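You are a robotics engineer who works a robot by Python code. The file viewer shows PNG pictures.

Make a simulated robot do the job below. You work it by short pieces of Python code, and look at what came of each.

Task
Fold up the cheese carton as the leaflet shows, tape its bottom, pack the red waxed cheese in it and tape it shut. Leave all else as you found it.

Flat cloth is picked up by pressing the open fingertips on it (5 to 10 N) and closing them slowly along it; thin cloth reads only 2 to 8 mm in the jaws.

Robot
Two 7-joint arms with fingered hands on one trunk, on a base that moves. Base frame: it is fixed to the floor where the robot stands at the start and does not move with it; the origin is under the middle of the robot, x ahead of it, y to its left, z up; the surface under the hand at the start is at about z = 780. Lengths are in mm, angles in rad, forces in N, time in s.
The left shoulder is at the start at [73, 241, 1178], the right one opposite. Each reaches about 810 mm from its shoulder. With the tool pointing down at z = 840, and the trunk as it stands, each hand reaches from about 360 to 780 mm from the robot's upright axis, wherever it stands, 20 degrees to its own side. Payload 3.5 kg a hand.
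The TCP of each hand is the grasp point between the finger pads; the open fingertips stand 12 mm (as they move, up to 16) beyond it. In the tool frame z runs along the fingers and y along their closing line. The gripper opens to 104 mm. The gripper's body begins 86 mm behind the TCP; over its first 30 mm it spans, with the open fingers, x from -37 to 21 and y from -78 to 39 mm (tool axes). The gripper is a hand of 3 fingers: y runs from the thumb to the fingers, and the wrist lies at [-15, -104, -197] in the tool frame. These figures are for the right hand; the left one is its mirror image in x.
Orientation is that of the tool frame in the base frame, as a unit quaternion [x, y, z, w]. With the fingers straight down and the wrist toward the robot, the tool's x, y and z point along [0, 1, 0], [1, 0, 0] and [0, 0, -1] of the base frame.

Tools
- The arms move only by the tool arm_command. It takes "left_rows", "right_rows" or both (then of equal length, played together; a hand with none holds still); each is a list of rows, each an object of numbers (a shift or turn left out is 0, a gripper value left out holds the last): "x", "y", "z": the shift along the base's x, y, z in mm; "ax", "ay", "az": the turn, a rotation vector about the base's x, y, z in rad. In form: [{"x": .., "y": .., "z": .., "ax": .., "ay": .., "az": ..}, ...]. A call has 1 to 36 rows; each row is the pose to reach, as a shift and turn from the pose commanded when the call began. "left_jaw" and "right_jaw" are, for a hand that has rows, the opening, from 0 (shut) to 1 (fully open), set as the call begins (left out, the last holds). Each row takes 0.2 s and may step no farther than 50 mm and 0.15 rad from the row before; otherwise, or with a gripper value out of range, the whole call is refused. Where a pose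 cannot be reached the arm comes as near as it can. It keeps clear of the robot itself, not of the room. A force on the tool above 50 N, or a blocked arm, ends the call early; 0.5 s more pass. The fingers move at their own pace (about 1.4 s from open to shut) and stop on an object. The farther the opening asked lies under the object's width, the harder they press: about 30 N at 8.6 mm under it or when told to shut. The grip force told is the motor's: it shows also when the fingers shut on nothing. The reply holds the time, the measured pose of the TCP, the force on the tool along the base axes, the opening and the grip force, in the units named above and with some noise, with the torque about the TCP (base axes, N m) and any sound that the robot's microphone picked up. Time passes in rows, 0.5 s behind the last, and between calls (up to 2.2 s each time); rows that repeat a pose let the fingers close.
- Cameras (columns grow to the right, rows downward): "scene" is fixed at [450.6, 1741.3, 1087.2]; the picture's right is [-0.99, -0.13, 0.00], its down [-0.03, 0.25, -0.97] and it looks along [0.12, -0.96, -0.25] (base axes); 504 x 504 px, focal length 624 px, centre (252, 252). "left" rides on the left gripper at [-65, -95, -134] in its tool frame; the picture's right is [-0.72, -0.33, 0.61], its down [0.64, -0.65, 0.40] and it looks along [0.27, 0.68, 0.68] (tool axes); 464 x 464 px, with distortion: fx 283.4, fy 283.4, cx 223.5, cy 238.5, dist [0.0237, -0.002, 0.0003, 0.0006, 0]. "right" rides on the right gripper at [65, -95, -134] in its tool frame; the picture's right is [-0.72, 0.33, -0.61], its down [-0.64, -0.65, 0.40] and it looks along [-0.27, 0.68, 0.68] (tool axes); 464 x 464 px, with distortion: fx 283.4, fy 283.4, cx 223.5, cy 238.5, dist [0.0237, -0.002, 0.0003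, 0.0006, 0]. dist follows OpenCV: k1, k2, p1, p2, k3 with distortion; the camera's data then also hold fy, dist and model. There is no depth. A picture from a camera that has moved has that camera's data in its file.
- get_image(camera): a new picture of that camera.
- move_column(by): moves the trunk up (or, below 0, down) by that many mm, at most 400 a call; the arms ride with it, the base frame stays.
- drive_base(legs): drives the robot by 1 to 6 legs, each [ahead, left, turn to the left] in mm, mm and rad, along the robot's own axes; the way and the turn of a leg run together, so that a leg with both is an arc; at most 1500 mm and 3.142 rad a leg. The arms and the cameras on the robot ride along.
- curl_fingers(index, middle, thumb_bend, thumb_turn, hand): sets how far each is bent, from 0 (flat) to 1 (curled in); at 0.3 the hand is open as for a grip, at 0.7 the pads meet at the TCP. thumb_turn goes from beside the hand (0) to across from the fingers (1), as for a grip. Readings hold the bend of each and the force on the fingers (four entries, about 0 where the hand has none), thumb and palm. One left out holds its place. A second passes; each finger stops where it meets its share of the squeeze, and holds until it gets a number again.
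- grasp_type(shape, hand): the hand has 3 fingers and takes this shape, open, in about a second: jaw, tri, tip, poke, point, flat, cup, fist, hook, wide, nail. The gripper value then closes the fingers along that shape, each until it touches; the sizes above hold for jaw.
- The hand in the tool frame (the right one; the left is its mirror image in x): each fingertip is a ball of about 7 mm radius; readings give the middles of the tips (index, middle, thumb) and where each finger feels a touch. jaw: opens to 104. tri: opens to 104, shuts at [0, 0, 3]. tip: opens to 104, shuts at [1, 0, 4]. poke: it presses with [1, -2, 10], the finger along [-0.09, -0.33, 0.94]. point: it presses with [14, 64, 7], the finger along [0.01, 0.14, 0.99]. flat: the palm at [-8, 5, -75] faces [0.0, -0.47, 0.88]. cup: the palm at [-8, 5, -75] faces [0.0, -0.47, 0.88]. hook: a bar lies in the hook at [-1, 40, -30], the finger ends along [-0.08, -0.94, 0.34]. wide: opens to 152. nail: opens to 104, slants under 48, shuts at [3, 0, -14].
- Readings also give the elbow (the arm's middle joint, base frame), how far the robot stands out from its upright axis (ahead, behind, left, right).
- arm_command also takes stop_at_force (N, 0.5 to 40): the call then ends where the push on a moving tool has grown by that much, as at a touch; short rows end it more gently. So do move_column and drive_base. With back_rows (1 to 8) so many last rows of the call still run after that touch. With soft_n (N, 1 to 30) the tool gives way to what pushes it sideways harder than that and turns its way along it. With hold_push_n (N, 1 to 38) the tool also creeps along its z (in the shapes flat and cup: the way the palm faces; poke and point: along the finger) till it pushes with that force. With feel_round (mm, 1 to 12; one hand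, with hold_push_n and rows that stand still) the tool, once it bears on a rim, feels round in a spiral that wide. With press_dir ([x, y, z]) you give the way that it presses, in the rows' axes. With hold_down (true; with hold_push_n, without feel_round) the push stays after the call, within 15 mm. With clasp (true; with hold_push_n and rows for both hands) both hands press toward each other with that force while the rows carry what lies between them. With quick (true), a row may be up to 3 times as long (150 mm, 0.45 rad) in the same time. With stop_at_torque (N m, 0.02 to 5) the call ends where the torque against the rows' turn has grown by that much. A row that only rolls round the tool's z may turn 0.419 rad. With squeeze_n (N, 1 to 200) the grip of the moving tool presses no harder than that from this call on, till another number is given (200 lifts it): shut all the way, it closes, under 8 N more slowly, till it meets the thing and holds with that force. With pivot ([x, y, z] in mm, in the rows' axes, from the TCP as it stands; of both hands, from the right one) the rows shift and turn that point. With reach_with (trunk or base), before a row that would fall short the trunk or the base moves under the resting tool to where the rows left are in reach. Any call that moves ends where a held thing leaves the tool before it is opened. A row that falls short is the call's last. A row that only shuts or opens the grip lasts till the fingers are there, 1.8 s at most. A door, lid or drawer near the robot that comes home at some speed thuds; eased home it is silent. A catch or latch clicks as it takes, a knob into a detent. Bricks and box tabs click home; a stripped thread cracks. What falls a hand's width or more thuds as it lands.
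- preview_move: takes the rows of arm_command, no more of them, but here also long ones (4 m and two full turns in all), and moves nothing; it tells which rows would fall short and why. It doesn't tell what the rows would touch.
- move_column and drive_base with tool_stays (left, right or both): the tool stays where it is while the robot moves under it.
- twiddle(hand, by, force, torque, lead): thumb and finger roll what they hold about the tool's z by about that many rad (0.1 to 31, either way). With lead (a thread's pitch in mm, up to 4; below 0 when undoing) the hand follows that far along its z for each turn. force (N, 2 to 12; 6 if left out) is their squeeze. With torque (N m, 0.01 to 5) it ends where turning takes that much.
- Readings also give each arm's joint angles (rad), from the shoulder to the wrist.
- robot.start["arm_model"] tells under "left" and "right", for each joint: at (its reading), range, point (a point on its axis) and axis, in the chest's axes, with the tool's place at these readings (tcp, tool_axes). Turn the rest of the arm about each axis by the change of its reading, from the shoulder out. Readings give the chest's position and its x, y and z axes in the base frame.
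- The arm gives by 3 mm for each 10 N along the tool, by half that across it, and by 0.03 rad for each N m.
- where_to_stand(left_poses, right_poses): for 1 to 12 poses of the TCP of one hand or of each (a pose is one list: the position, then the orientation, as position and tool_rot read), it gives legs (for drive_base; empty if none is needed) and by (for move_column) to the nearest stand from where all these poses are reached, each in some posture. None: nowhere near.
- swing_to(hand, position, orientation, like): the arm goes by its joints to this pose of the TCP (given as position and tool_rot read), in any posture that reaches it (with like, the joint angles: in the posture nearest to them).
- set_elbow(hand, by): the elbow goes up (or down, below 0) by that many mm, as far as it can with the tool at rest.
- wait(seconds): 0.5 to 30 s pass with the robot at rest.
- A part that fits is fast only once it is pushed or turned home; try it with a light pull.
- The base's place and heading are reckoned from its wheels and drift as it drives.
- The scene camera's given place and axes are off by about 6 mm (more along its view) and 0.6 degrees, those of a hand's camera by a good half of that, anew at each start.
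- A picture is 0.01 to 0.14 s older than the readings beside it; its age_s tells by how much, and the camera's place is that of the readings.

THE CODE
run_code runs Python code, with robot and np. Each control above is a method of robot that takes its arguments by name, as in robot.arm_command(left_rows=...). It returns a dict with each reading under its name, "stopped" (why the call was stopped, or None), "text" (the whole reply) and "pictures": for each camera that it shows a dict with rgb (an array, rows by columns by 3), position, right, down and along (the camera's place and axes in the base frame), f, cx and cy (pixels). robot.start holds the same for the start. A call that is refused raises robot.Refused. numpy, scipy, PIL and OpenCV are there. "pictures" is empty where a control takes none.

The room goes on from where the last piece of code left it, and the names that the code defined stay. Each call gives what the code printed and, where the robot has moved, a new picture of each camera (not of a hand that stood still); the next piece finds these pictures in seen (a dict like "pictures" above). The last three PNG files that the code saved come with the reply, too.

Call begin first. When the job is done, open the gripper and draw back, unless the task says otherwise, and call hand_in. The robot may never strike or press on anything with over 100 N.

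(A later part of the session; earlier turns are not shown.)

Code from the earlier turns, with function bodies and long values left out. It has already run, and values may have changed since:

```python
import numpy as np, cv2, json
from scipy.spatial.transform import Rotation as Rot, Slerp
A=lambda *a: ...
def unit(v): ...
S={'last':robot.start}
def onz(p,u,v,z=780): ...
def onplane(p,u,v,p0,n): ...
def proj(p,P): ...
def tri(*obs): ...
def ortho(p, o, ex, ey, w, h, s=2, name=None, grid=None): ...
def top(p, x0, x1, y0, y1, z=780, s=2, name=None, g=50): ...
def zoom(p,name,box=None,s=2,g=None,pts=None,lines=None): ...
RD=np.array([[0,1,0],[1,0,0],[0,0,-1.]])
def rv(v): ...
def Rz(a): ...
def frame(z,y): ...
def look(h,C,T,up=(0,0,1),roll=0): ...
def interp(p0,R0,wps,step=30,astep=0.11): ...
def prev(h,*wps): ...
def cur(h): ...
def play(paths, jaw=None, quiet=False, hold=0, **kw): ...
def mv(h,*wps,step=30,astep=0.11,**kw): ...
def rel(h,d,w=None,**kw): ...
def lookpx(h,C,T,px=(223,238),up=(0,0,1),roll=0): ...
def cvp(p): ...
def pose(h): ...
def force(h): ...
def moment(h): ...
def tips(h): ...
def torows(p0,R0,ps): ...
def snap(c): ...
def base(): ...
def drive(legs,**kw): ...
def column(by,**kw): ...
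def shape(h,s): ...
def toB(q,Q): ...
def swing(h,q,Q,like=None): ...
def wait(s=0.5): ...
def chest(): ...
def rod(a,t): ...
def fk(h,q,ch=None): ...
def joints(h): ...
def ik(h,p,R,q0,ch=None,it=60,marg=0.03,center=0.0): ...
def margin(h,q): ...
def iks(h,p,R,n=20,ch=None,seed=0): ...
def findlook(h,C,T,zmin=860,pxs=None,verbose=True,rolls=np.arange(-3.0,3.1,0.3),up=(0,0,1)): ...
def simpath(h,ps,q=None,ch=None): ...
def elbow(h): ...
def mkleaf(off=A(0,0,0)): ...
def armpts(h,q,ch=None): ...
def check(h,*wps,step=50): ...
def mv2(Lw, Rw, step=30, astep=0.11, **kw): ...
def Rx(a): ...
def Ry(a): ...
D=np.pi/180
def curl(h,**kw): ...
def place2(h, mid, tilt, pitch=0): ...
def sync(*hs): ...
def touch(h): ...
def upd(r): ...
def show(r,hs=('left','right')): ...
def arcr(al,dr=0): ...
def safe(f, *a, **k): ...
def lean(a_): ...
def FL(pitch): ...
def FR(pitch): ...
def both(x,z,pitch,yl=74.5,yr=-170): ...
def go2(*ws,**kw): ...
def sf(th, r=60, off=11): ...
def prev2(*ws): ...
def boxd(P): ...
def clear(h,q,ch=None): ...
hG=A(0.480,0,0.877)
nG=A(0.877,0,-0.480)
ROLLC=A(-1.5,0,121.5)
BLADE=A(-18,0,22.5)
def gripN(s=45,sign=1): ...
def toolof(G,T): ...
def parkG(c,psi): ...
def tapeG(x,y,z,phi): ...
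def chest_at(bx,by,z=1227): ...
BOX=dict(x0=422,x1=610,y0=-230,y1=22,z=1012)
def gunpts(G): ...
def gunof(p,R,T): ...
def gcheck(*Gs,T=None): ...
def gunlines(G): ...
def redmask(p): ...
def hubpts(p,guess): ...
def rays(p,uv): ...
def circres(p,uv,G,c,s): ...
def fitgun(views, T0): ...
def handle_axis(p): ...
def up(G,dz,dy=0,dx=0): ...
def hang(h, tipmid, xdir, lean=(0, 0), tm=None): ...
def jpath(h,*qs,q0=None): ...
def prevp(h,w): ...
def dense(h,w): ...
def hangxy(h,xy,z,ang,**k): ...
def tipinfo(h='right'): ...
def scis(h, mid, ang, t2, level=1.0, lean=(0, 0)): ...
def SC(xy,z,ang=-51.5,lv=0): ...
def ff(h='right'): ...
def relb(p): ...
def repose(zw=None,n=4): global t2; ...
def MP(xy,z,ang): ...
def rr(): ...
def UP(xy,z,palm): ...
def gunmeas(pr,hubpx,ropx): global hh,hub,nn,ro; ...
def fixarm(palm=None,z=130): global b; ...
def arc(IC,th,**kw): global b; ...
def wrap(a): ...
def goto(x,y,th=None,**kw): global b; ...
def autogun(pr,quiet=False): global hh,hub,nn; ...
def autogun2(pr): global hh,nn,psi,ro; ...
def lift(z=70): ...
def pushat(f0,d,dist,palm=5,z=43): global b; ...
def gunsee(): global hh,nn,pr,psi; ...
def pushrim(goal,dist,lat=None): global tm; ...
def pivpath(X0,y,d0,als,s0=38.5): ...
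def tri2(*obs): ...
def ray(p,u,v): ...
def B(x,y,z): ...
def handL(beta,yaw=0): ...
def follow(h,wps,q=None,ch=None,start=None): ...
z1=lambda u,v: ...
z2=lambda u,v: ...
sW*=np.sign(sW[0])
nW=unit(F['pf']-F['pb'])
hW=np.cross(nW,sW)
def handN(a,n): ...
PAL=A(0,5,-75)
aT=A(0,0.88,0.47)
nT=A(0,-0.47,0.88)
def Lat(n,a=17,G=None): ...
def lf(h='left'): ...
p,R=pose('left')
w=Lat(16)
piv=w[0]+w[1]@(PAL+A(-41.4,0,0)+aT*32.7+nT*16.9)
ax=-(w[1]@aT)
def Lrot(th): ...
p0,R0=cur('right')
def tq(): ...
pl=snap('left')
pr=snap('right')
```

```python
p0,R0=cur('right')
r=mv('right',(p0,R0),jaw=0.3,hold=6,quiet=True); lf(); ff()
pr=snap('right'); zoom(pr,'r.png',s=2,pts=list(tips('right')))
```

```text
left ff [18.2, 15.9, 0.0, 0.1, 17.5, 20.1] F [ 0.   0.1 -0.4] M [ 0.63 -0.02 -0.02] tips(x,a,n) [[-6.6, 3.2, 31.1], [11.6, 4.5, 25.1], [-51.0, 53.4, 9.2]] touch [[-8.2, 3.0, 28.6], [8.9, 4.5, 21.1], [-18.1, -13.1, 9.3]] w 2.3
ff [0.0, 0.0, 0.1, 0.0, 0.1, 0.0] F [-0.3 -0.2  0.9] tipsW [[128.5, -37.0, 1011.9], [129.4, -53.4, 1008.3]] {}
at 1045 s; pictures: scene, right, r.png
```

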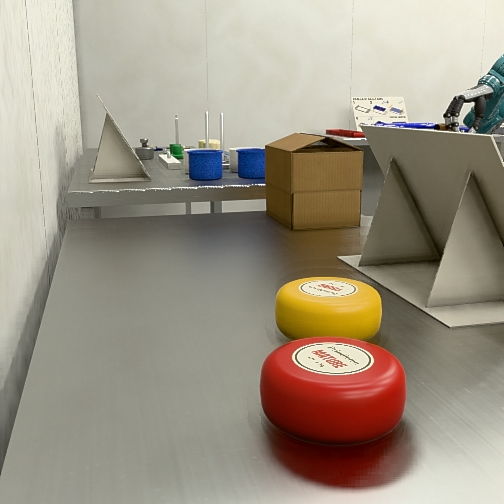

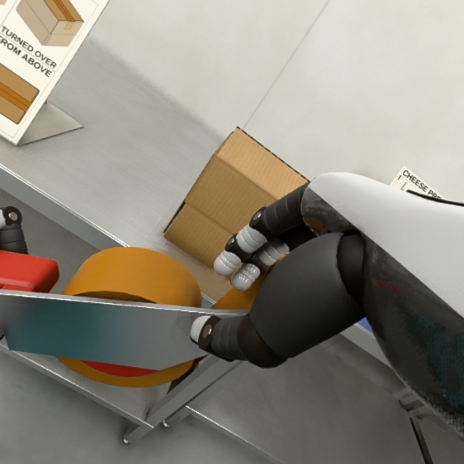

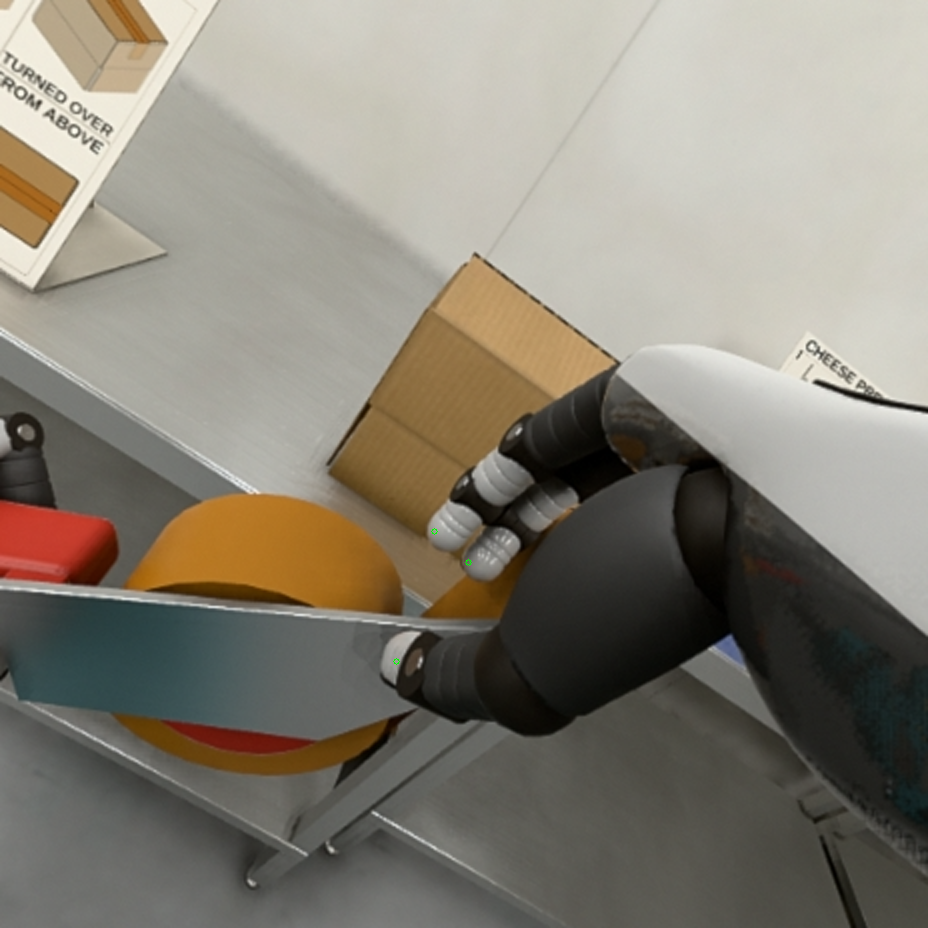

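```python
p0,R0=cur('right')
mv('right',(p0+A(0,0,25),R0),(p0-R0[:,2]*60+A(0,-20,20),R0),step=8,quiet=True)
mv('right',(B(450,-260,1030),Rz(20*D)@Ry(-35*D)@RD),step=25); lf()
print(BOX)
```

```text
right p [  36.27 -282.29 1028.8 ] F [ 0.32 -0.02  0.2 ] M [0.02 0.01 0.02] w 31.7 gf 0.0 ff [0.0, 0.0, 0.0, 0.0, 0.1, 0.1]  
   stops so far : 1
left ff [18.1, 16.1, 0.0, 0.1, 17.6, 20.2] F [0.6 0.5 0.1] M [ 0.59 -0.05 -0.03] tips(x,a,n) [[-6.6, 3.2, 31.1], [11.6, 4.5, 25.1], [-51.0, 53.4, 9.2]] touch [[-8.4, 1.6, 28.2], [9.3, 3.6, 20.7], [-18.1, -12.5, 9.7]] w 2.3
{'x0': 422, 'x1': 610, 'y0': -230, 'y1': 22, 'z': 1012}
at 1050 s; pictures: scene, right
```

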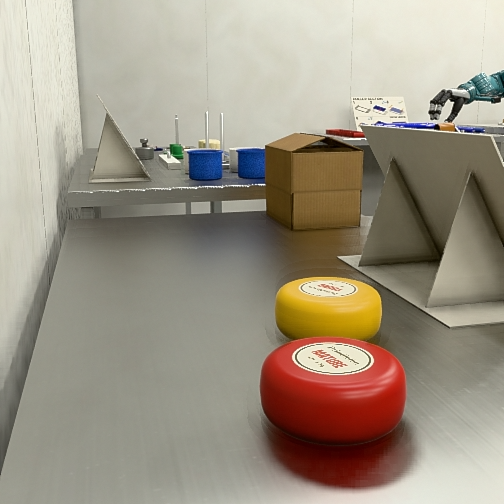

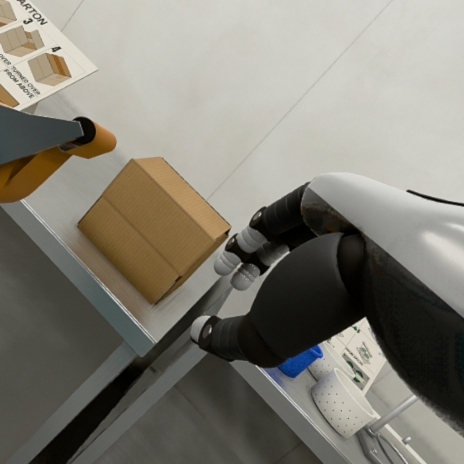

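```python
ROOT=A(46,0,160.5); sG=A(0,1,0)
def mkT(hpos=217,a=8,n=16.5,th=16.5*D):
    hT=-A(1,0,0)*np.cos(th)+nT*np.sin(th); nTT=nT*np.cos(th)+A(1,0,0)*np.sin(th)
    Rgt=np.array([hG,nG,sG]).T@np.array([hT,nTT,aT])   # tool -> gun
    c=ROOT+hG*(hpos-163); return c-Rgt@(PAL+aT*a+nT*n),Rgt
TGL=mkT(); print(np.linalg.det(TGL[1]),TGL[0])
RL0=np.array([[0,-1,0],[1,0,0],[0,0,1.]]).T
def tapeL(x,y,z,phi): return A(x,y,z),Rx(phi)@RL0
print(tapeL(0,0,0,0.3)[1]@A(0,0,1))
def stroke(xs,y1,y0,top,ph0=-25,ph1=25):
    return [tapeL(xs,y1+12,top-55,ph0*D),tapeL(xs,y1+12,top,ph0*D),tapeL(xs,y1,top+12,ph0*D),tapeL(xs,(y0+y1)/2,top+12,-20*D),tapeL(xs,y0,top+12,-10*D),tapeL(xs,y0-12,top,8*D),tapeL(xs,y0-12,top-75,ph1*D),tapeL(xs,y0-12,top-75,8*D)]
def chest3(bx,by,hd,z=1227):
    p,R=chest_at(0,0,z); return A(bx,by,0)+Rz(hd)@p,Rz(hd)@R
def trypath(h,ps,ch,q0):
    q=ik(h,ps[0][0],ps[0][1],q0,ch,center=0.3)[0]; out=[]
    for p,R in ps:
        q,e,ea,pts=ik(h,p,R,q,ch,center=0.1,it=35); out.append((q,e,ea,pts))
    return out
qL0=A(0.5,0.3,-0.5,1.7,-0.3,-0.5,0.5)
for top in (973,885):
  for hd,bx,by in [(0,-90,-150),(0,-90,-250),(0,-90,-330),(20,-60,-330),(20,-60,-420),(35,0,-420),(35,0,-520)]:
    ch=chest3(bx,by,hd*D,1227 if top>900 else 1182); o=trypath('left',[toolof(G,TGL) for G in stroke(515,22,-230,top)],ch,qL0)
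    print(top,hd,bx,by,'err',round(max(x[1] for x in o)),'marg',round(min(margin('left',x[0]) for x in o),2),'clear',np.min([clear('left',x[0],ch) for x in o],0),np.round(o[0][0],2),np.round(o[6][0],2))
```

```text
0.9948312137 [122.66  22.89 196.89]
[ 0.   -0.3   0.96]
973 0 -90 -150 err 72 marg 0.03 clear [196 248  55] [ 0.53  0.27 -0.12  1.81  0.76 -0.55  1.45] [ 1.21 -0.37 -1.23  0.79 -0.35 -0.83  2.3 ]
973 0 -90 -250 err 0 marg 0.2 clear [196 239  62] [ 0.52  0.61 -0.13  1.71  1.26 -0.4   1.26] [ 1.   -0.2  -1.05  1.16 -0.33 -0.85  1.99]
973 0 -90 -330 err 0 marg 0.39 clear [196 229  62] [ 0.52  0.63  0.06  1.55  1.65 -0.58  0.86] [ 0.85 -0.02 -0.88  1.45 -0.24 -0.85  1.76]
973 20 -60 -330 err 0 marg 0.08 clear [196 239  62] [ 0.86  0.29 -0.27  1.27  1.63 -0.65  0.7 ] [ 1.04 -0.32 -1.23  1.13 -0.17 -0.7   1.94]
973 20 -60 -420 err 0 marg 0.3 clear [196 239  62] [ 1.    0.29 -0.05  0.93  1.72 -0.91  0.45] [ 0.94 -0.1  -1.06  1.37 -0.01 -0.68  1.66]
973 35 0 -420 err 0 marg 0.16 clear [196 237  62] [ 1.08  0.09 -0.2   0.82  1.76 -0.94  0.38] [ 0.97 -0.24 -1.29  1.38  0.02 -0.67  1.72]
973 35 0 -520 err 115 marg 0.03 clear [234 190 -42] [ 1.45  0.12 -0.09  0.06  1.88 -1.19 -0.01] [ 1.3  -0.37 -1.34  0.06  2.83 -0.77 -0.82]
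885 0 -90 -150 err 80 marg 0.03 clear [176 158   7] [ 0.46  0.3  -0.15  1.8   0.84 -0.43  1.36] [ 1.16 -0.37 -1.28  0.74 -0.46 -0.82  2.39]
885 0 -90 -250 err 0 marg 0.19 clear [176 151  13] [ 0.48  0.72 -0.27  1.7   1.51 -0.2   1.08] [ 0.92 -0.21 -1.02  1.13 -0.47 -0.78  2.03]
885 0 -90 -330 err 57 marg 0.03 clear [176 151   3] [ 1.06  1.2  -1.25  1.53  1.1   0.4   2.02] [ 0.9   0.06 -1.05  1.43  2.82  0.82 -1.15]
885 20 -60 -330 err 0 marg 0.07 clear [176 151  13] [ 0.79  0.26 -0.22  1.28  1.69 -0.66  0.57] [ 0.94 -0.33 -1.2   1.09 -0.32 -0.63  1.95]
885 20 -60 -420 err 0 marg 0.28 clear [176 151  13] [ 0.94  0.27 -0.    0.94  1.75 -0.93  0.36] [ 0.84 -0.12 -1.02  1.34 -0.11 -0.61  1.62]
885 35 0 -420 err 0 marg 0.15 clear [176 151  13] [ 1.03  0.08 -0.18  0.84  1.78 -0.95  0.3 ] [ 0.85 -0.25 -1.26  1.34 -0.09 -0.59  1.68]
885 35 0 -520 err 37 marg 0.03 clear [210 151   0] [ 1.42  0.12 -0.06  0.06  1.88 -1.21 -0.09] [ 0.83 -0.05 -1.08  1.46  0.24 -0.54  1.31]
at 1050 s; pictures: none, as the robot has not moved
```

```python
hG=unit(hG); nG=unit(nG); aT=unit(aT); nT=unit(nT); TGL=mkT()
def armd(ql,qr,ch,G=None):
    a=armpts('left',ql,ch)[:25]; c=armpts('right',qr,ch)
    d=(np.linalg.norm(a[:,None,:3]-c[None,:,:3],axis=2)-a[:,None,3]-c[None,:,3]).min()
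    dg=999 if G is None else (np.linalg.norm(gunpts(G)[:,None]-c[None,:25,:3],axis=2)-c[None,:25,3]).min()
    return round(d),round(dg)
def H1(x,y,z,roll=35,pitch=0): return A(x,y,z),Rx(roll*D)@Ry(-pitch*D)@RD
def H2(x,y,z,az=30,pitch=15,roll=0):
    zt=A(np.cos(az*D)*np.cos(pitch*D),np.sin(az*D)*np.cos(pitch*D),-np.sin(pitch*D)); R=frame(zt,A(0,0,1)); return A(x,y,z),rv(zt*roll*D)@R
qR0=A(0.5,0.3,-0.5,1.7,0,-0.8,0.8)
for top,cz in ((973,1227),(885,1160)):
  for hd,bx,by in [(0,-90,-330),(10,-80,-370),(20,-60,-420)]:
    ch=chest3(bx,by,hd*D,cz); Gs=stroke(515,22,-230,top,ph1=15); o=trypath('left',[toolof(G,TGL) for G in Gs],ch,qL0)
    q1,e1,_,_=ik('right',*H1(515,-205,top+10,40,15),qR0,ch,center=0.3)
    print(top,hd,'L',round(max(x[1] for x in o)),round(min(margin('left',x[0]) for x in o),2),'H1',round(e1),round(margin('right',q1),2),np.round(q1,2),[armd(o[i][0],q1,ch,Gs[i]) for i in (0,3)])
    for az,pitch,y in ((30,15,-190),(50,15,-190),(30,0,-190),(30,15,-120),(50,30,-200)):
        q2,e2,_,_=ik('right',*H2(440,y,top+12,az,pitch),qR0,ch,center=0.3)
        print('     H2',az,pitch,y,round(e2),round(margin('right',q2),2),np.round(q2,2),[armd(o[i][0],q2,ch,Gs[i]) for i in (3,4,5,6)],clear('right',q2,ch)[1])
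```

```text
973 0 L 0 0.43 H1 0 0.4 [ 0.96 -0.   -0.98  1.39  0.1  -0.96  1.49] [(241, 240), (113, 101)]
     H2 30 15 -190 0 0.14 [ 0.26 -0.26 -0.59  1.38  0.15  0.33 -0.31] [(125, 124), (60, 71), (37, 72), (-12, 66)] 137
     H2 50 15 -190 0 0.37 [ 0.47 -0.03 -0.72  1.32 -0.23  0.38  0.48] [(123, 129), (71, 56), (51, 56), (-3, 53)] 97
     H2 30 0 -190 0 0.22 [ 0.47 -0.18 -0.83  1.02  0.45  0.87 -0.38] [(129, 126), (67, 71), (51, 72), (5, 68)] 97
     H2 30 15 -120 0 0.15 [ 0.55 -0.25 -1.    1.09  1.05  0.62 -0.9 ] [(92, 83), (37, 79), (26, 90), (-9, 81)] 137
     H2 50 30 -200 0 0.55 [ 0.61  0.15 -0.91  1.56 -0.16 -0.07  0.64] [(127, 129), (67, 51), (39, 46), (-20, 49)] 155
973 10 L 0 0.39 H1 0 0.46 [ 0.85  0.06 -0.85  1.53 -0.04 -1.09  1.51] [(241, 240), (113, 101)]
     H2 30 15 -190 0 0.16 [ 0.2  -0.24 -0.55  1.46  0.42  0.36 -0.63] [(125, 124), (65, 71), (46, 72), (-5, 66)] 137
     H2 50 15 -190 0 0.35 [ 0.33 -0.05 -0.55  1.46 -0.36  0.32  0.47] [(123, 129), (74, 56), (57, 56), (1, 53)] 97
     H2 30 0 -190 0 0.25 [ 0.39 -0.15 -0.74  1.13  0.49  0.86 -0.52] [(129, 126), (70, 71), (58, 72), (12, 68)] 97
     H2 30 15 -120 0 0.3 [ 0.74 -0.11 -1.31  1.16 -1.56 -0.96  2.01] [(92, 83), (47, 79), (39, 90), (1, 81)] 137
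     H2 50 30 -200 0 0.57 [ 0.47  0.17 -0.78  1.69 -0.37 -0.17  0.73] [(127, 129), (68, 51), (45, 46), (-20, 49)] 155
973 20 L 0 0.36 H1 0 0.48 [ 0.75  0.07 -0.76  1.65 -0.18 -1.21  1.54] [(233, 240), (113, 101)]
     H2 30 15 -190 0 0.5 [ 0.52  0.1  -1.09  1.5  -1.62 -0.93  1.83] [(125, 124), (69, 71), (52, 72), (-2, 66)] 137
     H2 50 15 -190 0 0.28 [ 0.21 -0.12 -0.42  1.56 -0.41  0.28  0.37] [(123, 129), (74, 56), (62, 56), (4, 53)] 97
     H2 30 0 -190 0 0.27 [ 0.35 -0.13 -0.72  1.19  0.61  0.92 -0.7 ] [(129, 126), (73, 71), (65, 72), (16, 68)] 97
     H2 30 15 -120 0 0.31 [ 0.7  -0.09 -1.23  1.18 -1.56 -1.04  1.91] [(92, 83), (56, 79), (50, 90), (9, 81)] 137
     H2 50 30 -200 0 0.55 [ 0.35  0.15 -0.69  1.79 -0.63 -0.28  0.86] [(127, 129), (68, 51), (48, 46), (-20, 49)] 155
885 0 L 0 0.43 H1 0 0.4 [ 0.93  0.   -0.98  1.45  0.03 -0.97  1.5 ] [(241, 240), (113, 101)]
     H2 30 15 -190 0 0.17 [ 0.26 -0.23 -0.63  1.38  0.19  0.39 -0.35] [(125, 124), (59, 71), (36, 72), (-11, 66)] 49
     H2 50 15 -190 0 0.37 [ 0.45 -0.03 -0.71  1.34 -0.25  0.42  0.44] [(123, 129), (71, 56), (50, 56), (-2, 53)] 9
     H2 30 0 -190 0 0.22 [ 0.47 -0.18 -0.85  1.01  0.42  0.92 -0.38] [(129, 126), (67, 71), (50, 72), (6, 68)] 9
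     H2 30 15 -120 0 0.15 [ 0.54 -0.25 -1.01  1.09  0.96  0.66 -0.86] [(92, 83), (37, 79), (25, 90), (-8, 81)] 49
     H2 50 30 -200 0 0.55 [ 0.58  0.15 -0.89  1.59 -0.23 -0.05  0.64] [(127, 129), (67, 51), (38, 46), (-20, 49)] 67
885 10 L 0 0.39 H1 0 0.46 [ 0.81  0.06 -0.85  1.6  -0.1  -1.09  1.51] [(241, 240), (113, 101)]
     H2 30 15 -190 0 0.19 [ 0.21 -0.21 -0.58  1.45  0.42  0.42 -0.62] [(125, 124), (64, 71), (45, 72), (-5, 66)] 49
     H2 50 15 -190 0 0.35 [ 0.32 -0.05 -0.55  1.47 -0.35  0.37  0.41] [(123, 129), (74, 56), (56, 56), (1, 53)] 9
     H2 30 0 -190 0 0.25 [ 0.39 -0.15 -0.75  1.12  0.45  0.92 -0.5 ] [(129, 126), (70, 71), (57, 72), (12, 68)] 9
     H2 30 15 -120 0 0.3 [ 0.74 -0.1  -1.33  1.16 -1.61 -0.99  2.03] [(92, 83), (46, 79), (38, 90), (1, 81)] 49
     H2 50 30 -200 0 0.56 [ 0.43  0.16 -0.75  1.71 -0.44 -0.13  0.72] [(127, 129), (68, 51), (45, 46), (-20, 49)] 67
885 20 L 0 0.36 H1 0 0.48 [ 0.71  0.08 -0.75  1.71 -0.24 -1.2   1.54] [(236, 240), (113, 101)]
     H2 30 15 -190 0 0.52 [ 0.53  0.12 -1.13  1.49 -1.67 -0.98  1.87] [(125, 124), (68, 71), (50, 72), (-2, 66)] 49
     H2 50 15 -190 0 0.29 [ 0.2  -0.11 -0.43  1.56 -0.36  0.34  0.29] [(123, 129), (74, 56), (61, 56), (4, 53)] 9
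     H2 30 0 -190 0 0.28 [ 0.36 -0.12 -0.73  1.17  0.58  0.97 -0.69] [(129, 126), (72, 71), (64, 72), (16, 68)] 9
     H2 30 15 -120 0 0.31 [ 0.7  -0.09 -1.25  1.18 -1.6  -1.08  1.93] [(92, 83), (55, 79), (48, 90), (8, 81)] 49
     H2 50 30 -200 0 0.53 [ 0.3   0.12 -0.65  1.8  -0.7  -0.21  0.86] [(127, 129), (68, 51), (47, 46), (-20, 49)] 67
at 1050 s; pictures: none, as the robot has not moved
```

```python
G0=gunof(*cur('left'),TGL); print(G0[0],G0[1][:,2])
Gup=tapeL(*B(520,130,960),0*D)
wE=toolof(Gup,TGL); p0,R0=cur('left')
wM=(0.5*(p0+wE[0])+A(0,40,40),Slerp([0,1],Rot.from_matrix([R0,wE[1]]))(0.5).as_matrix())
print(gunof(*wM,TGL)[0]); check('left',wM,wE)
mv('right',(B(400,-360,1030),cur('right')[1]),step=25,quiet=True)
safe(mv,'left',wM,wE,step=20,astep=0.08); lf(); print(np.round(joints('left'),2))
pl=snap('left'); zoom(pl,'l.png',s=2)
```

```text
[ 125.53  -60.   1047.2 ] [-0.05  0.54 -0.84]
[121.64 -48.09 918.4 ]
left maxerr 0.0 0.0 margin 0.2 clear leaf/table [305 999 288] q [ 2.05  0.53 -2.18  2.16 -0.11 -1.12 -2.8 ] elbow [ -90.14  349.24 1305.46]
    every row is in reach
left p [ 130.58  -16.92 1155.8 ] F [-0.32  0.02 -3.8 ] M [-0.52 -0.13  0.  ] w 2.4 gf 29.6 ff [14.1, 17.0, 0.1, 0.0, 22.9, 6.1] touch [array([ 102.35,   21.  , 1171.77]), array([ 102.29,   31.68, 1156.71]), array([  91.78,   35.88, 1187.45])]
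   stops so far : 1
left ff [14.1, 17.0, 0.1, 0.0, 22.9, 6.1] F [-0.3  0.  -3.8] M [-0.52 -0.13  0.  ] tips(x,a,n) [[-6.3, 3.2, 30.9], [11.4, 3.7, 25.9], [-50.1, 54.1, 7.6]] touch [[-8.1, 2.8, 28.1], [8.8, 2.7, 20.7], [-20.5, -7.7, 10.4]] w 2.4
[ 1.84  0.61 -1.97  2.16 -0.13 -1.11 -3.  ]
at 1058 s; pictures: scene, right, left, l.png
```

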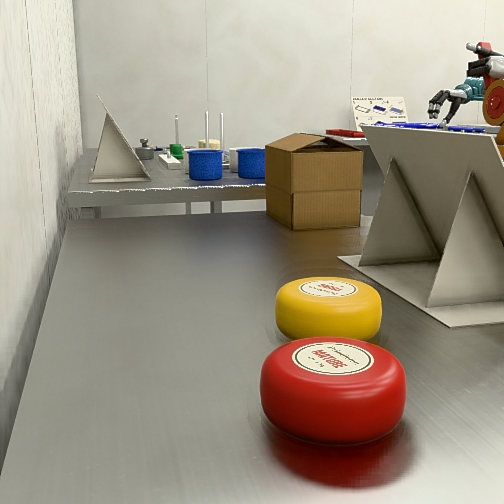

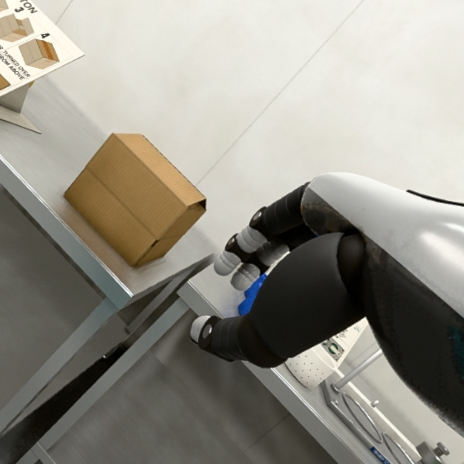

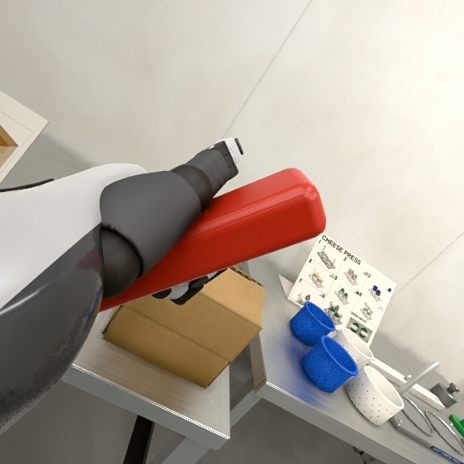

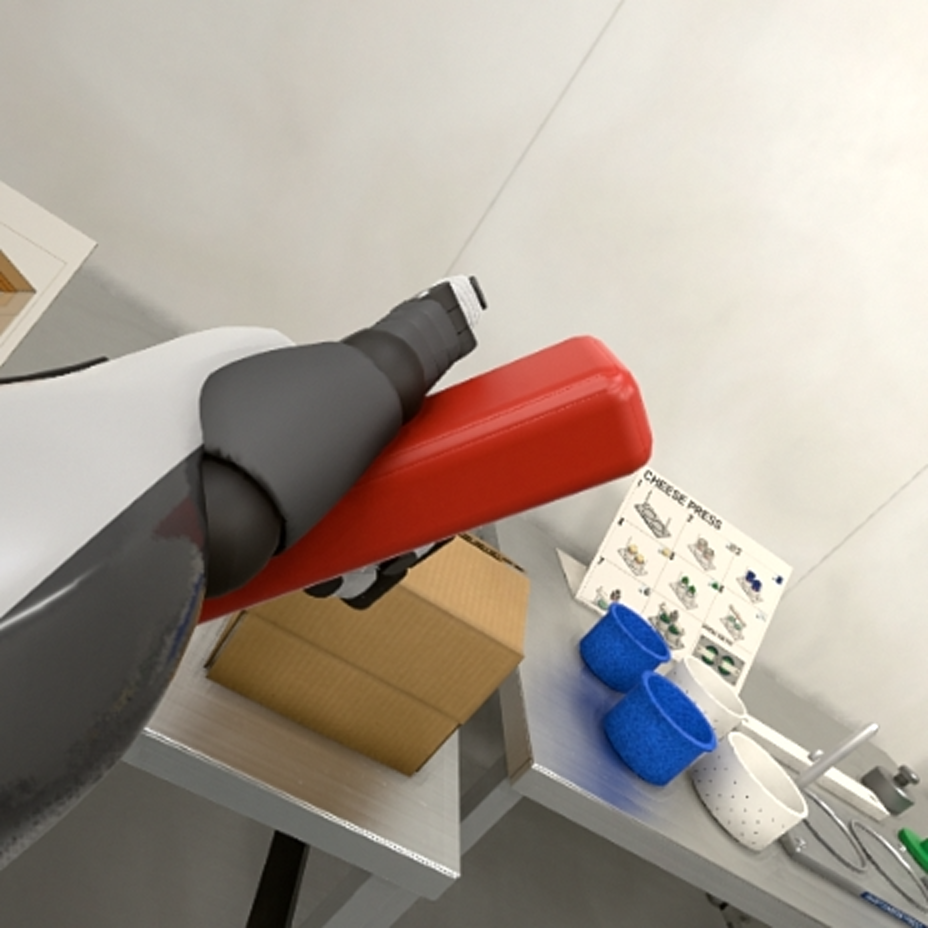

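```python
gT=PAL+aT*8+nT*16.5
p0,R0=cur('left'); g0=p0+R0@gT; print(g0, relb(g0))
g1=B(520,130,1080)
def roll_wps(angs,gs):
    return [(g-Rx(a*D)@R0@gT,Rx(a*D)@R0) for a,g in zip(angs,gs)]
angs=np.arange(-30,-361,-30); W_=roll_wps(angs,[g1]*len(angs))
o=simpath('left',interp(p0,R0,W_,60,0.15))
for x in o[::4]+[o[-1]]: print(np.round(x[0],2),round(x[1]),np.round(x[3][3]))
```

```text
[ 109.91   33.83 1167.87] [520.5  58.1]
[ 1.86  0.63 -2.1   2.15 -0.3  -1.11 -2.75] 0 [ -94.  376. 1256.]
[ 1.32  0.78 -1.81  2.01 -0.89 -1.06 -2.24] 0 [-137.  413. 1135.]
[ 1.    0.69 -1.49  1.92 -1.1  -1.11 -1.86] 0 [-156.  389. 1068.]
[ 0.78  0.52 -1.23  1.86 -1.23 -1.18 -1.51] 0 [-175.  348. 1015.]
[ 0.62  0.33 -1.    1.84 -1.29 -1.21 -1.21] 0 [-197.  296.  977.]
[ 0.53  0.15 -0.83  1.86 -1.25 -1.25 -0.94] 0 [-214.  245.  957.]
[ 0.5   0.03 -0.71  1.92 -1.11 -1.33 -0.69] 0 [-218.  211.  954.]
[ 0.51 -0.02 -0.62  2.   -0.89 -1.42 -0.41] 0 [-215.  198.  956.]
[ 0.51 -0.01 -0.52  2.09 -0.6  -1.48 -0.08] 0 [-212.  203.  958.]
[ 0.5   0.06 -0.43  2.15 -0.28 -1.46  0.33] 0 [-214.  226.  956.]
[ 0.45  0.16 -0.36  2.18  0.   -1.28  0.76] 0 [-228.  259.  952.]
[ 0.36  0.21 -0.3   2.16  0.2  -0.98  1.14] 0 [-254.  275.  944.]
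[ 0.28  0.18 -0.26  2.11  0.3  -0.73  1.35] 0 [-275.  268.  936.]
at 1058 s; pictures: none, as the robot has not moved
```

```python
for i in range(0,12,4):
    r=safe(mv,'left',*W_[i:i+4],step=20,astep=0.1,quiet=True); lf(); print(np.round(joints('left'),2),np.round(elbow('left')))
    if r['stopped'] or 'out of reach' in r['text']: print(r['text'][:300]); break
pl=snap('left'); zoom(pl,'l.png',s=2)
```

```text
left ff [18.8, 17.7, 0.1, 0.1, 19.2, 21.5] F [-0.4 -0.  -4.2] M [ 0.49 -0.1  -0.02] tips(x,a,n) [[-6.4, 2.3, 32.1], [10.4, 2.5, 24.4], [-51.2, 52.0, 8.0]] touch [[-8.2, 2.5, 27.1], [8.6, 2.5, 21.3], [-18.4, -10.2, 9.8]] w 2.3
[ 1.03  0.49 -1.51  1.86 -1.04 -1.56 -1.14] [-129.  335. 1054.]
left ff [16.7, 18.9, 0.0, 0.0, 23.1, 10.6] F [ 0.3 -1.4 -3.5] M [ 0.01 -0.16  0.02] tips(x,a,n) [[-6.4, 1.7, 31.0], [11.5, 1.7, 25.0], [-51.2, 52.0, 8.0]] touch [[-8.0, 2.0, 27.9], [9.3, 1.8, 21.2], [-21.1, -9.5, 9.3]] w 2.0
[ 0.67  0.2  -0.73  2.08 -0.53 -1.64  0.06] [-178.  255.  979.]
left ff [16.5, 18.9, 0.0, 0.0, 25.9, 7.2] F [-0.9 -0.3 -2.5] M [-0.52 -0.12  0.04] tips(x,a,n) [[-6.5, 1.4, 31.2], [11.5, 1.7, 25.0], [-49.9, 54.4, 8.1]] touch [[-7.1, 0.9, 28.1], [8.9, 1.2, 20.2], [-22.0, -7.0, 9.5]] w 2.0
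[ 0.28  0.2  -0.27  2.12  0.3  -0.72  1.37] [-276.  273.  936.]
at 1074 s; pictures: scene, left, l.png
```

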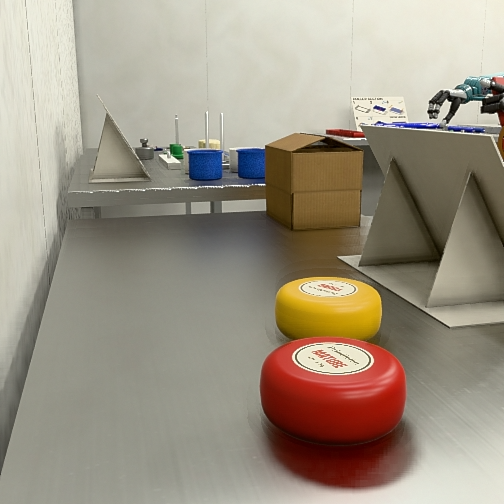

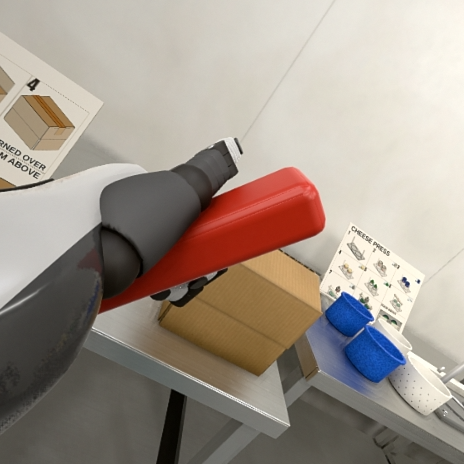

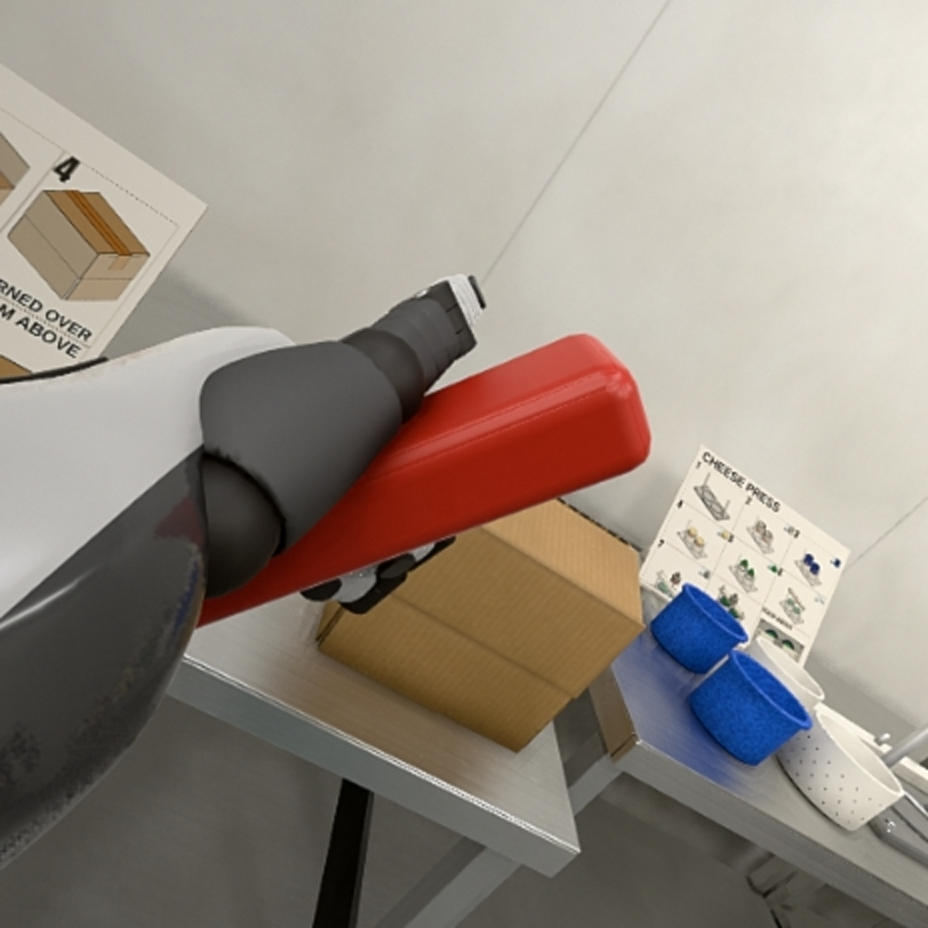

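```python
def mvG(*Gs,**kw): return safe(mv,'left',*[toolof(G,TGL) for G in Gs],**kw)
Gm=tapeL(*B(600,130,990),0); mvG(Gm,step=20); lf()
rc=Gm[0]; views=[]
for C in (rc+A(-70,-230,40),rc+A(-220,-130,30)):
    w=findlook('right',C,rc+A(0,0,30),zmin=800); print(w[0]-rc); views.append(w)
check('right',views[0]); 
```

```text
left p [ 211.99  -16.8  1184.6 ] F [-0.26 -0.11 -3.7 ] M [-0.56 -0.11  0.  ] w 2.0 gf 29.8 ff [17.3, 19.0, 0.0, 0.0, 26.9, 6.8] touch [array([ 182.27,   20.55, 1200.93]), array([ 182.24,   31.89, 1185.67]), array([ 173.66,   36.41, 1218.64])]
   stops so far : 1
left ff [17.3, 19.0, 0.0, 0.0, 26.9, 6.8] F [-0.3 -0.1 -3.7] M [-0.56 -0.11  0.  ] tips(x,a,n) [[-6.5, 1.4, 31.2], [11.5, 1.7, 25.0], [-49.9, 54.4, 8.1]] touch [[-8.2, 1.0, 28.7], [9.1, 0.9, 20.8], [-22.2, -7.6, 9.5]] w 2.0
4.67 [251.93 -13.31 994.23] [ 0.38  0.5  -0.78] (150, 130) -0.9 [ 1.16  0.25 -0.94  0.95  1.93 -0.65 -1.29]
4.74 [254.32 -20.46 983.2 ] [ 0.5   0.27 -0.82] (220, 100) -1.2 [ 1.2   0.26 -0.99  1.05  1.55 -0.68 -1.16]
4.92 [ 256.67  -13.49 1023.25] [ 0.59  0.44 -0.68] (150, 130) -1.2 [ 1.21  0.35 -1.11  1.12  2.04 -0.45 -1.49]
[  62.06 -118.25    4.23]
3.14 [137.31 -20.01 963.91] [ 0.53  0.33 -0.78] (150, 130) -0.6 [ 0.52  0.24 -0.75  1.9  -0.12 -0.83  0.71]
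3.3 [ 145.94  -12.91 1027.66] [ 0.75  0.42 -0.5 ] (90, 230) -0.6 [ 0.35  0.1  -0.57  1.89 -0.31 -0.4   0.59]
3.3 [120.74  -3.15 930.76] [ 0.31  0.33 -0.89] (220, 100) -0.6 [ 0.65  0.3  -0.85  1.83  0.19 -0.92  0.65]
[ -52.56 -124.95  -26.09]
right maxerr 0.0 0.0 margin 0.18 clear leaf/table [344 999 157] q [ 1.12  0.22 -0.84  0.95  1.83 -0.7  -1.26] elbow [ -92.36 -307.7  1081.93]
    every row is in reach
at 1076 s; pictures: scene, left
```

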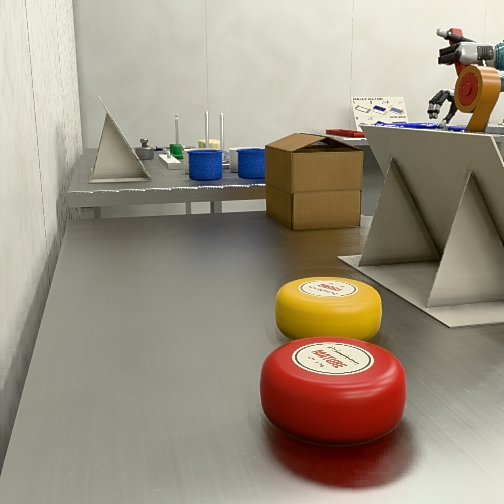

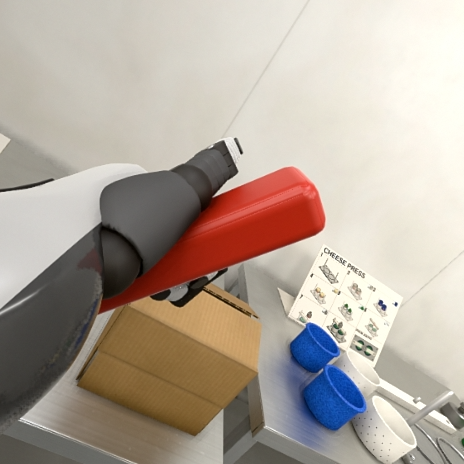

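```python
check('right',views[1]); mv('right',views[1],step=30); print(np.round(joints('right'),2))
GV=[]
def gview(name):
    p=snap('right'); T=pose('left'); GV.append((p,T)); zoom(p,name,box=(40,10,290,260),s=4,lines=gunlines(gunof(*T,TGL))); return p
HS0,HS1=-16,16
gview('g1.png')
mvG((Gm[0]+A(0,0,0),Rz(35*D)@Gm[1]),step=20,quiet=True); gview('g2.png')
mvG((Gm[0]+A(-30,-30,20),Rz(-25*D)@Gm[1]),step=20,quiet=True); gview('g3.png'); lf()
```

```text
right maxerr 0.0 0.0 margin 0.08 clear leaf/table [412 999 279] q [ 0.46  0.18 -0.67  1.9  -0.1  -0.82  0.59] elbow [-232.03 -297.93  949.98]
    every row is in reach
right p [135.4  -18.05 963.8 ] F [ 0.28 -0.11 -0.1 ] M [-0.01  0.03  0.  ] w 31.7 gf 0.1 ff [0.1, 0.1, 0.0, 0.0, 0.0, 0.0]  
   stops so far : 1
[ 0.47  0.19 -0.69  1.91 -0.12 -0.83  0.62]
left ff [17.5, 18.6, 0.0, 0.1, 26.9, 7.1] F [-0.6 -0.4 -4.4] M [-0.51  0.12  0.01] tips(x,a,n) [[-6.1, 0.1, 30.6], [11.2, 1.7, 23.4], [-49.9, 54.4, 8.1]] touch [[-8.2, 0.2, 27.1], [9.3, 0.1, 21.2], [-22.3, -7.0, 11.2]] w 1.6
at 1083 s; pictures: scene, right, left, g1.png, g2.png, g3.png
```

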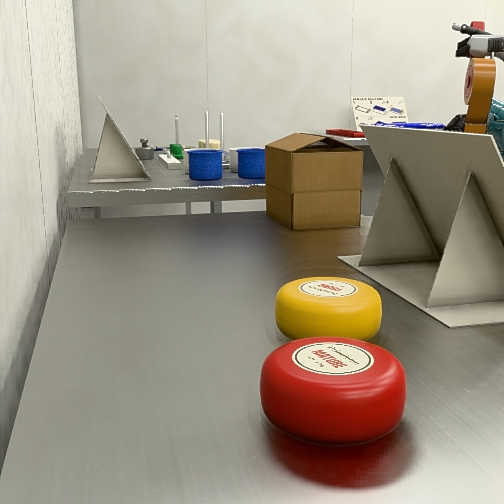

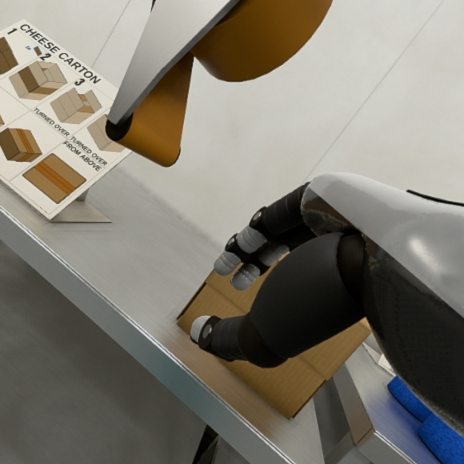

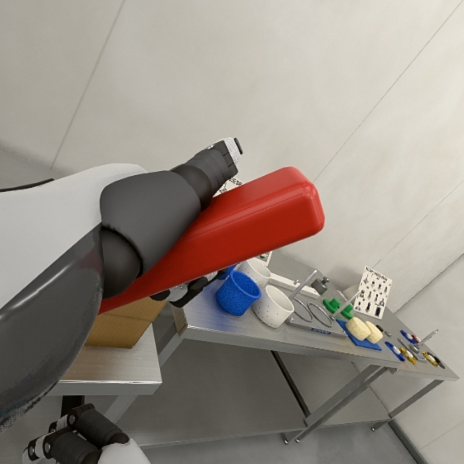

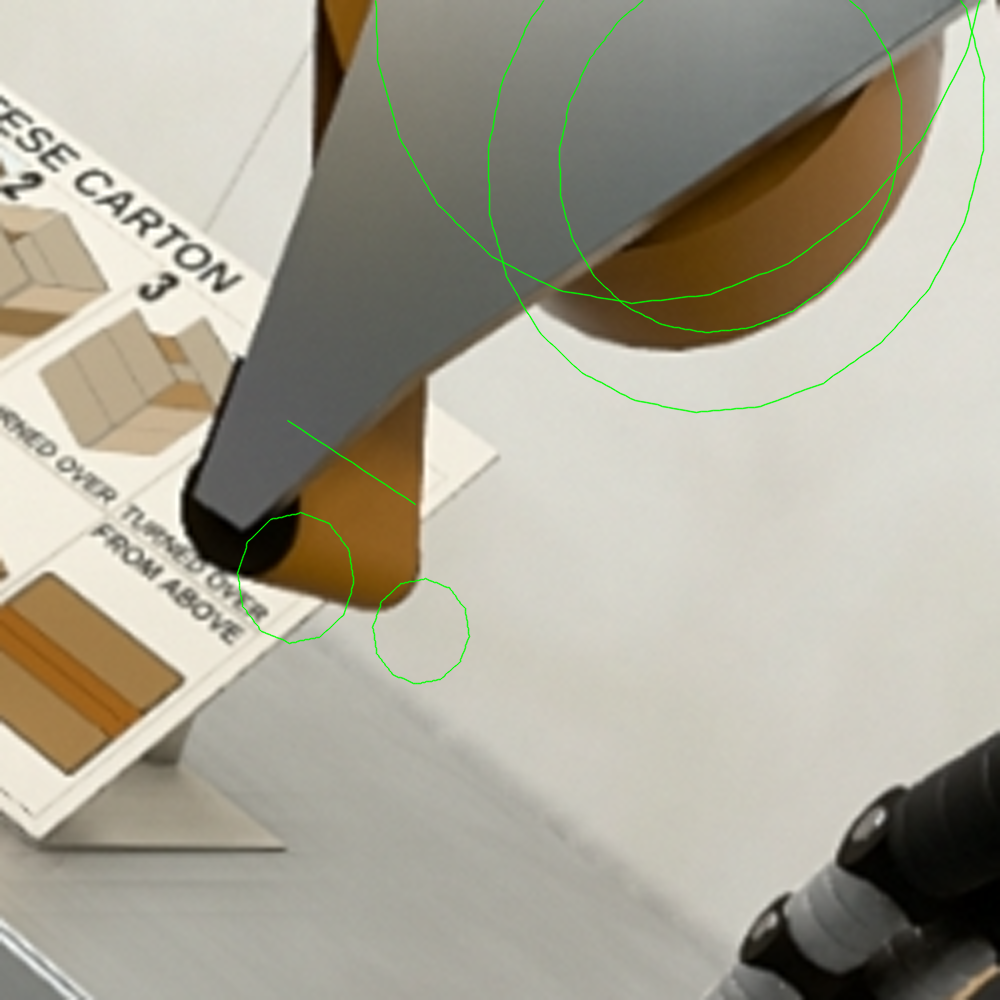

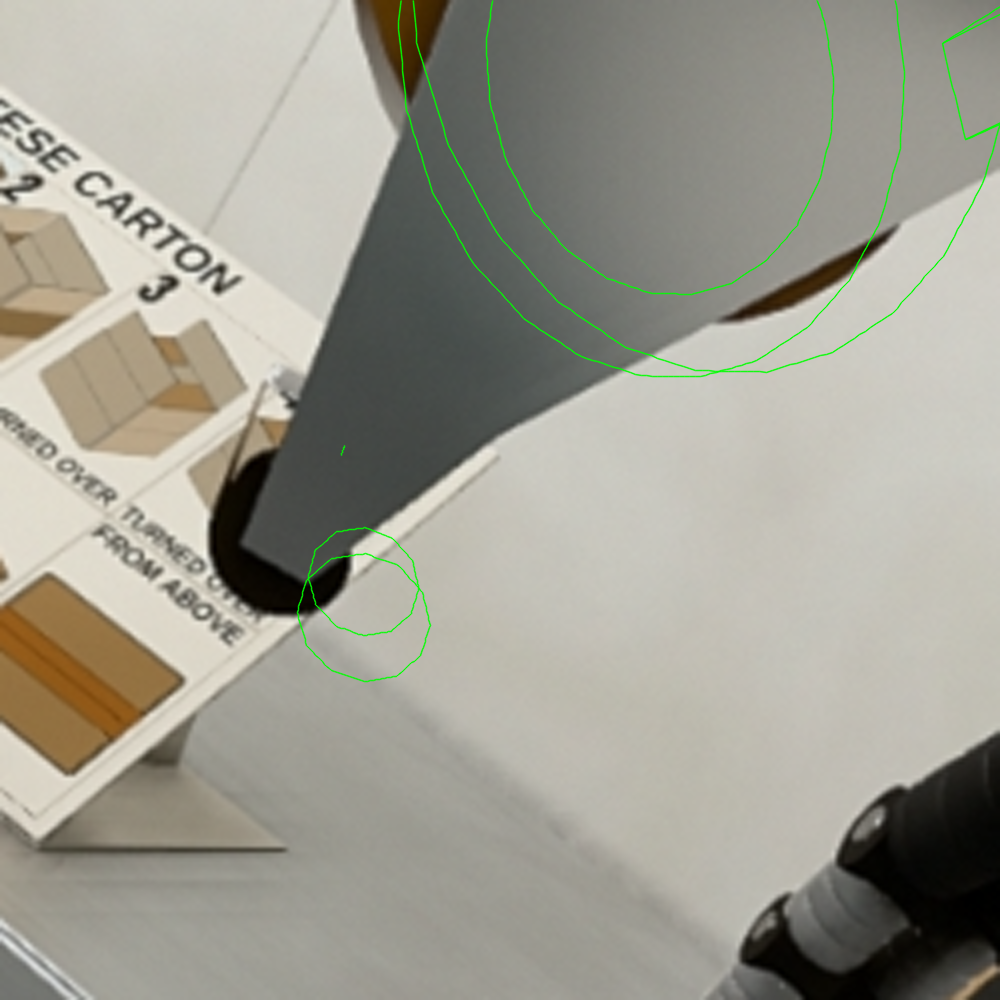

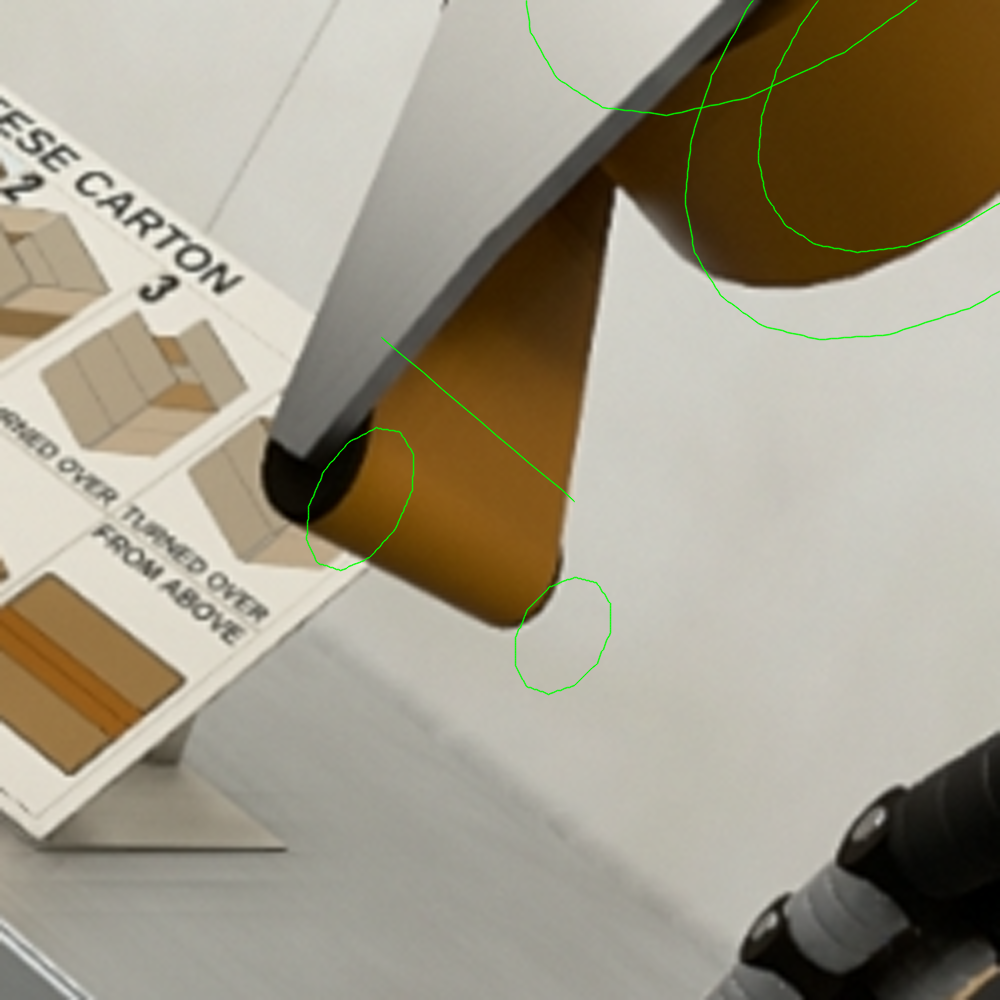

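```python
import inspect
print(TGL, RL0, hG,nG,sG,ROOT,ROLLC,BLADE,PAL,aT,nT)
print(pose('left'),pose('right'),base(),chest())
for i,(p,T) in enumerate(GV):
    zoom(p,f'gv{i}.png',box=(40,10,330,300),s=3,g=20)
print(len(GV))
```

```text
(array([122.76,  22.92, 196.88]), array([[-0.21, -0.46,  0.86],
       [ 0.  ,  0.88,  0.47],
       [-0.98,  0.1 , -0.19]])) [[ 0.  1.  0.]
 [-1.  0.  0.]
 [ 0.  0.  1.]] [0.48 0.   0.88] [ 0.88  0.   -0.48] [0. 1. 0.] [ 46.    0.  160.5] [ -1.5   0.  121.5] [-18.    0.   22.5] [  0.   5. -75.] [0.   0.88 0.47] [ 0.   -0.47  0.88]
(array([ 127.78,  -46.1 , 1206.3 ]), array([[ 0.08,  0.99,  0.06],
       [ 0.19,  0.05, -0.98],
       [-0.98,  0.09, -0.18]])) (array([135.33, -18.24, 963.6 ]), array([[-0.37,  0.76,  0.53],
       [ 0.92,  0.22,  0.32],
       [ 0.13,  0.61, -0.79]])) [-411.24  -19.56   -0.01] (array([-374.09,  -20.64, 1225.2 ]), array([[ 0.99,  0.01,  0.11],
       [-0.01,  1.  , -0.  ],
       [-0.11, -0.  ,  0.99]]))
3
at 1083 s; pictures: gv0.png, gv1.png, gv2.png
```

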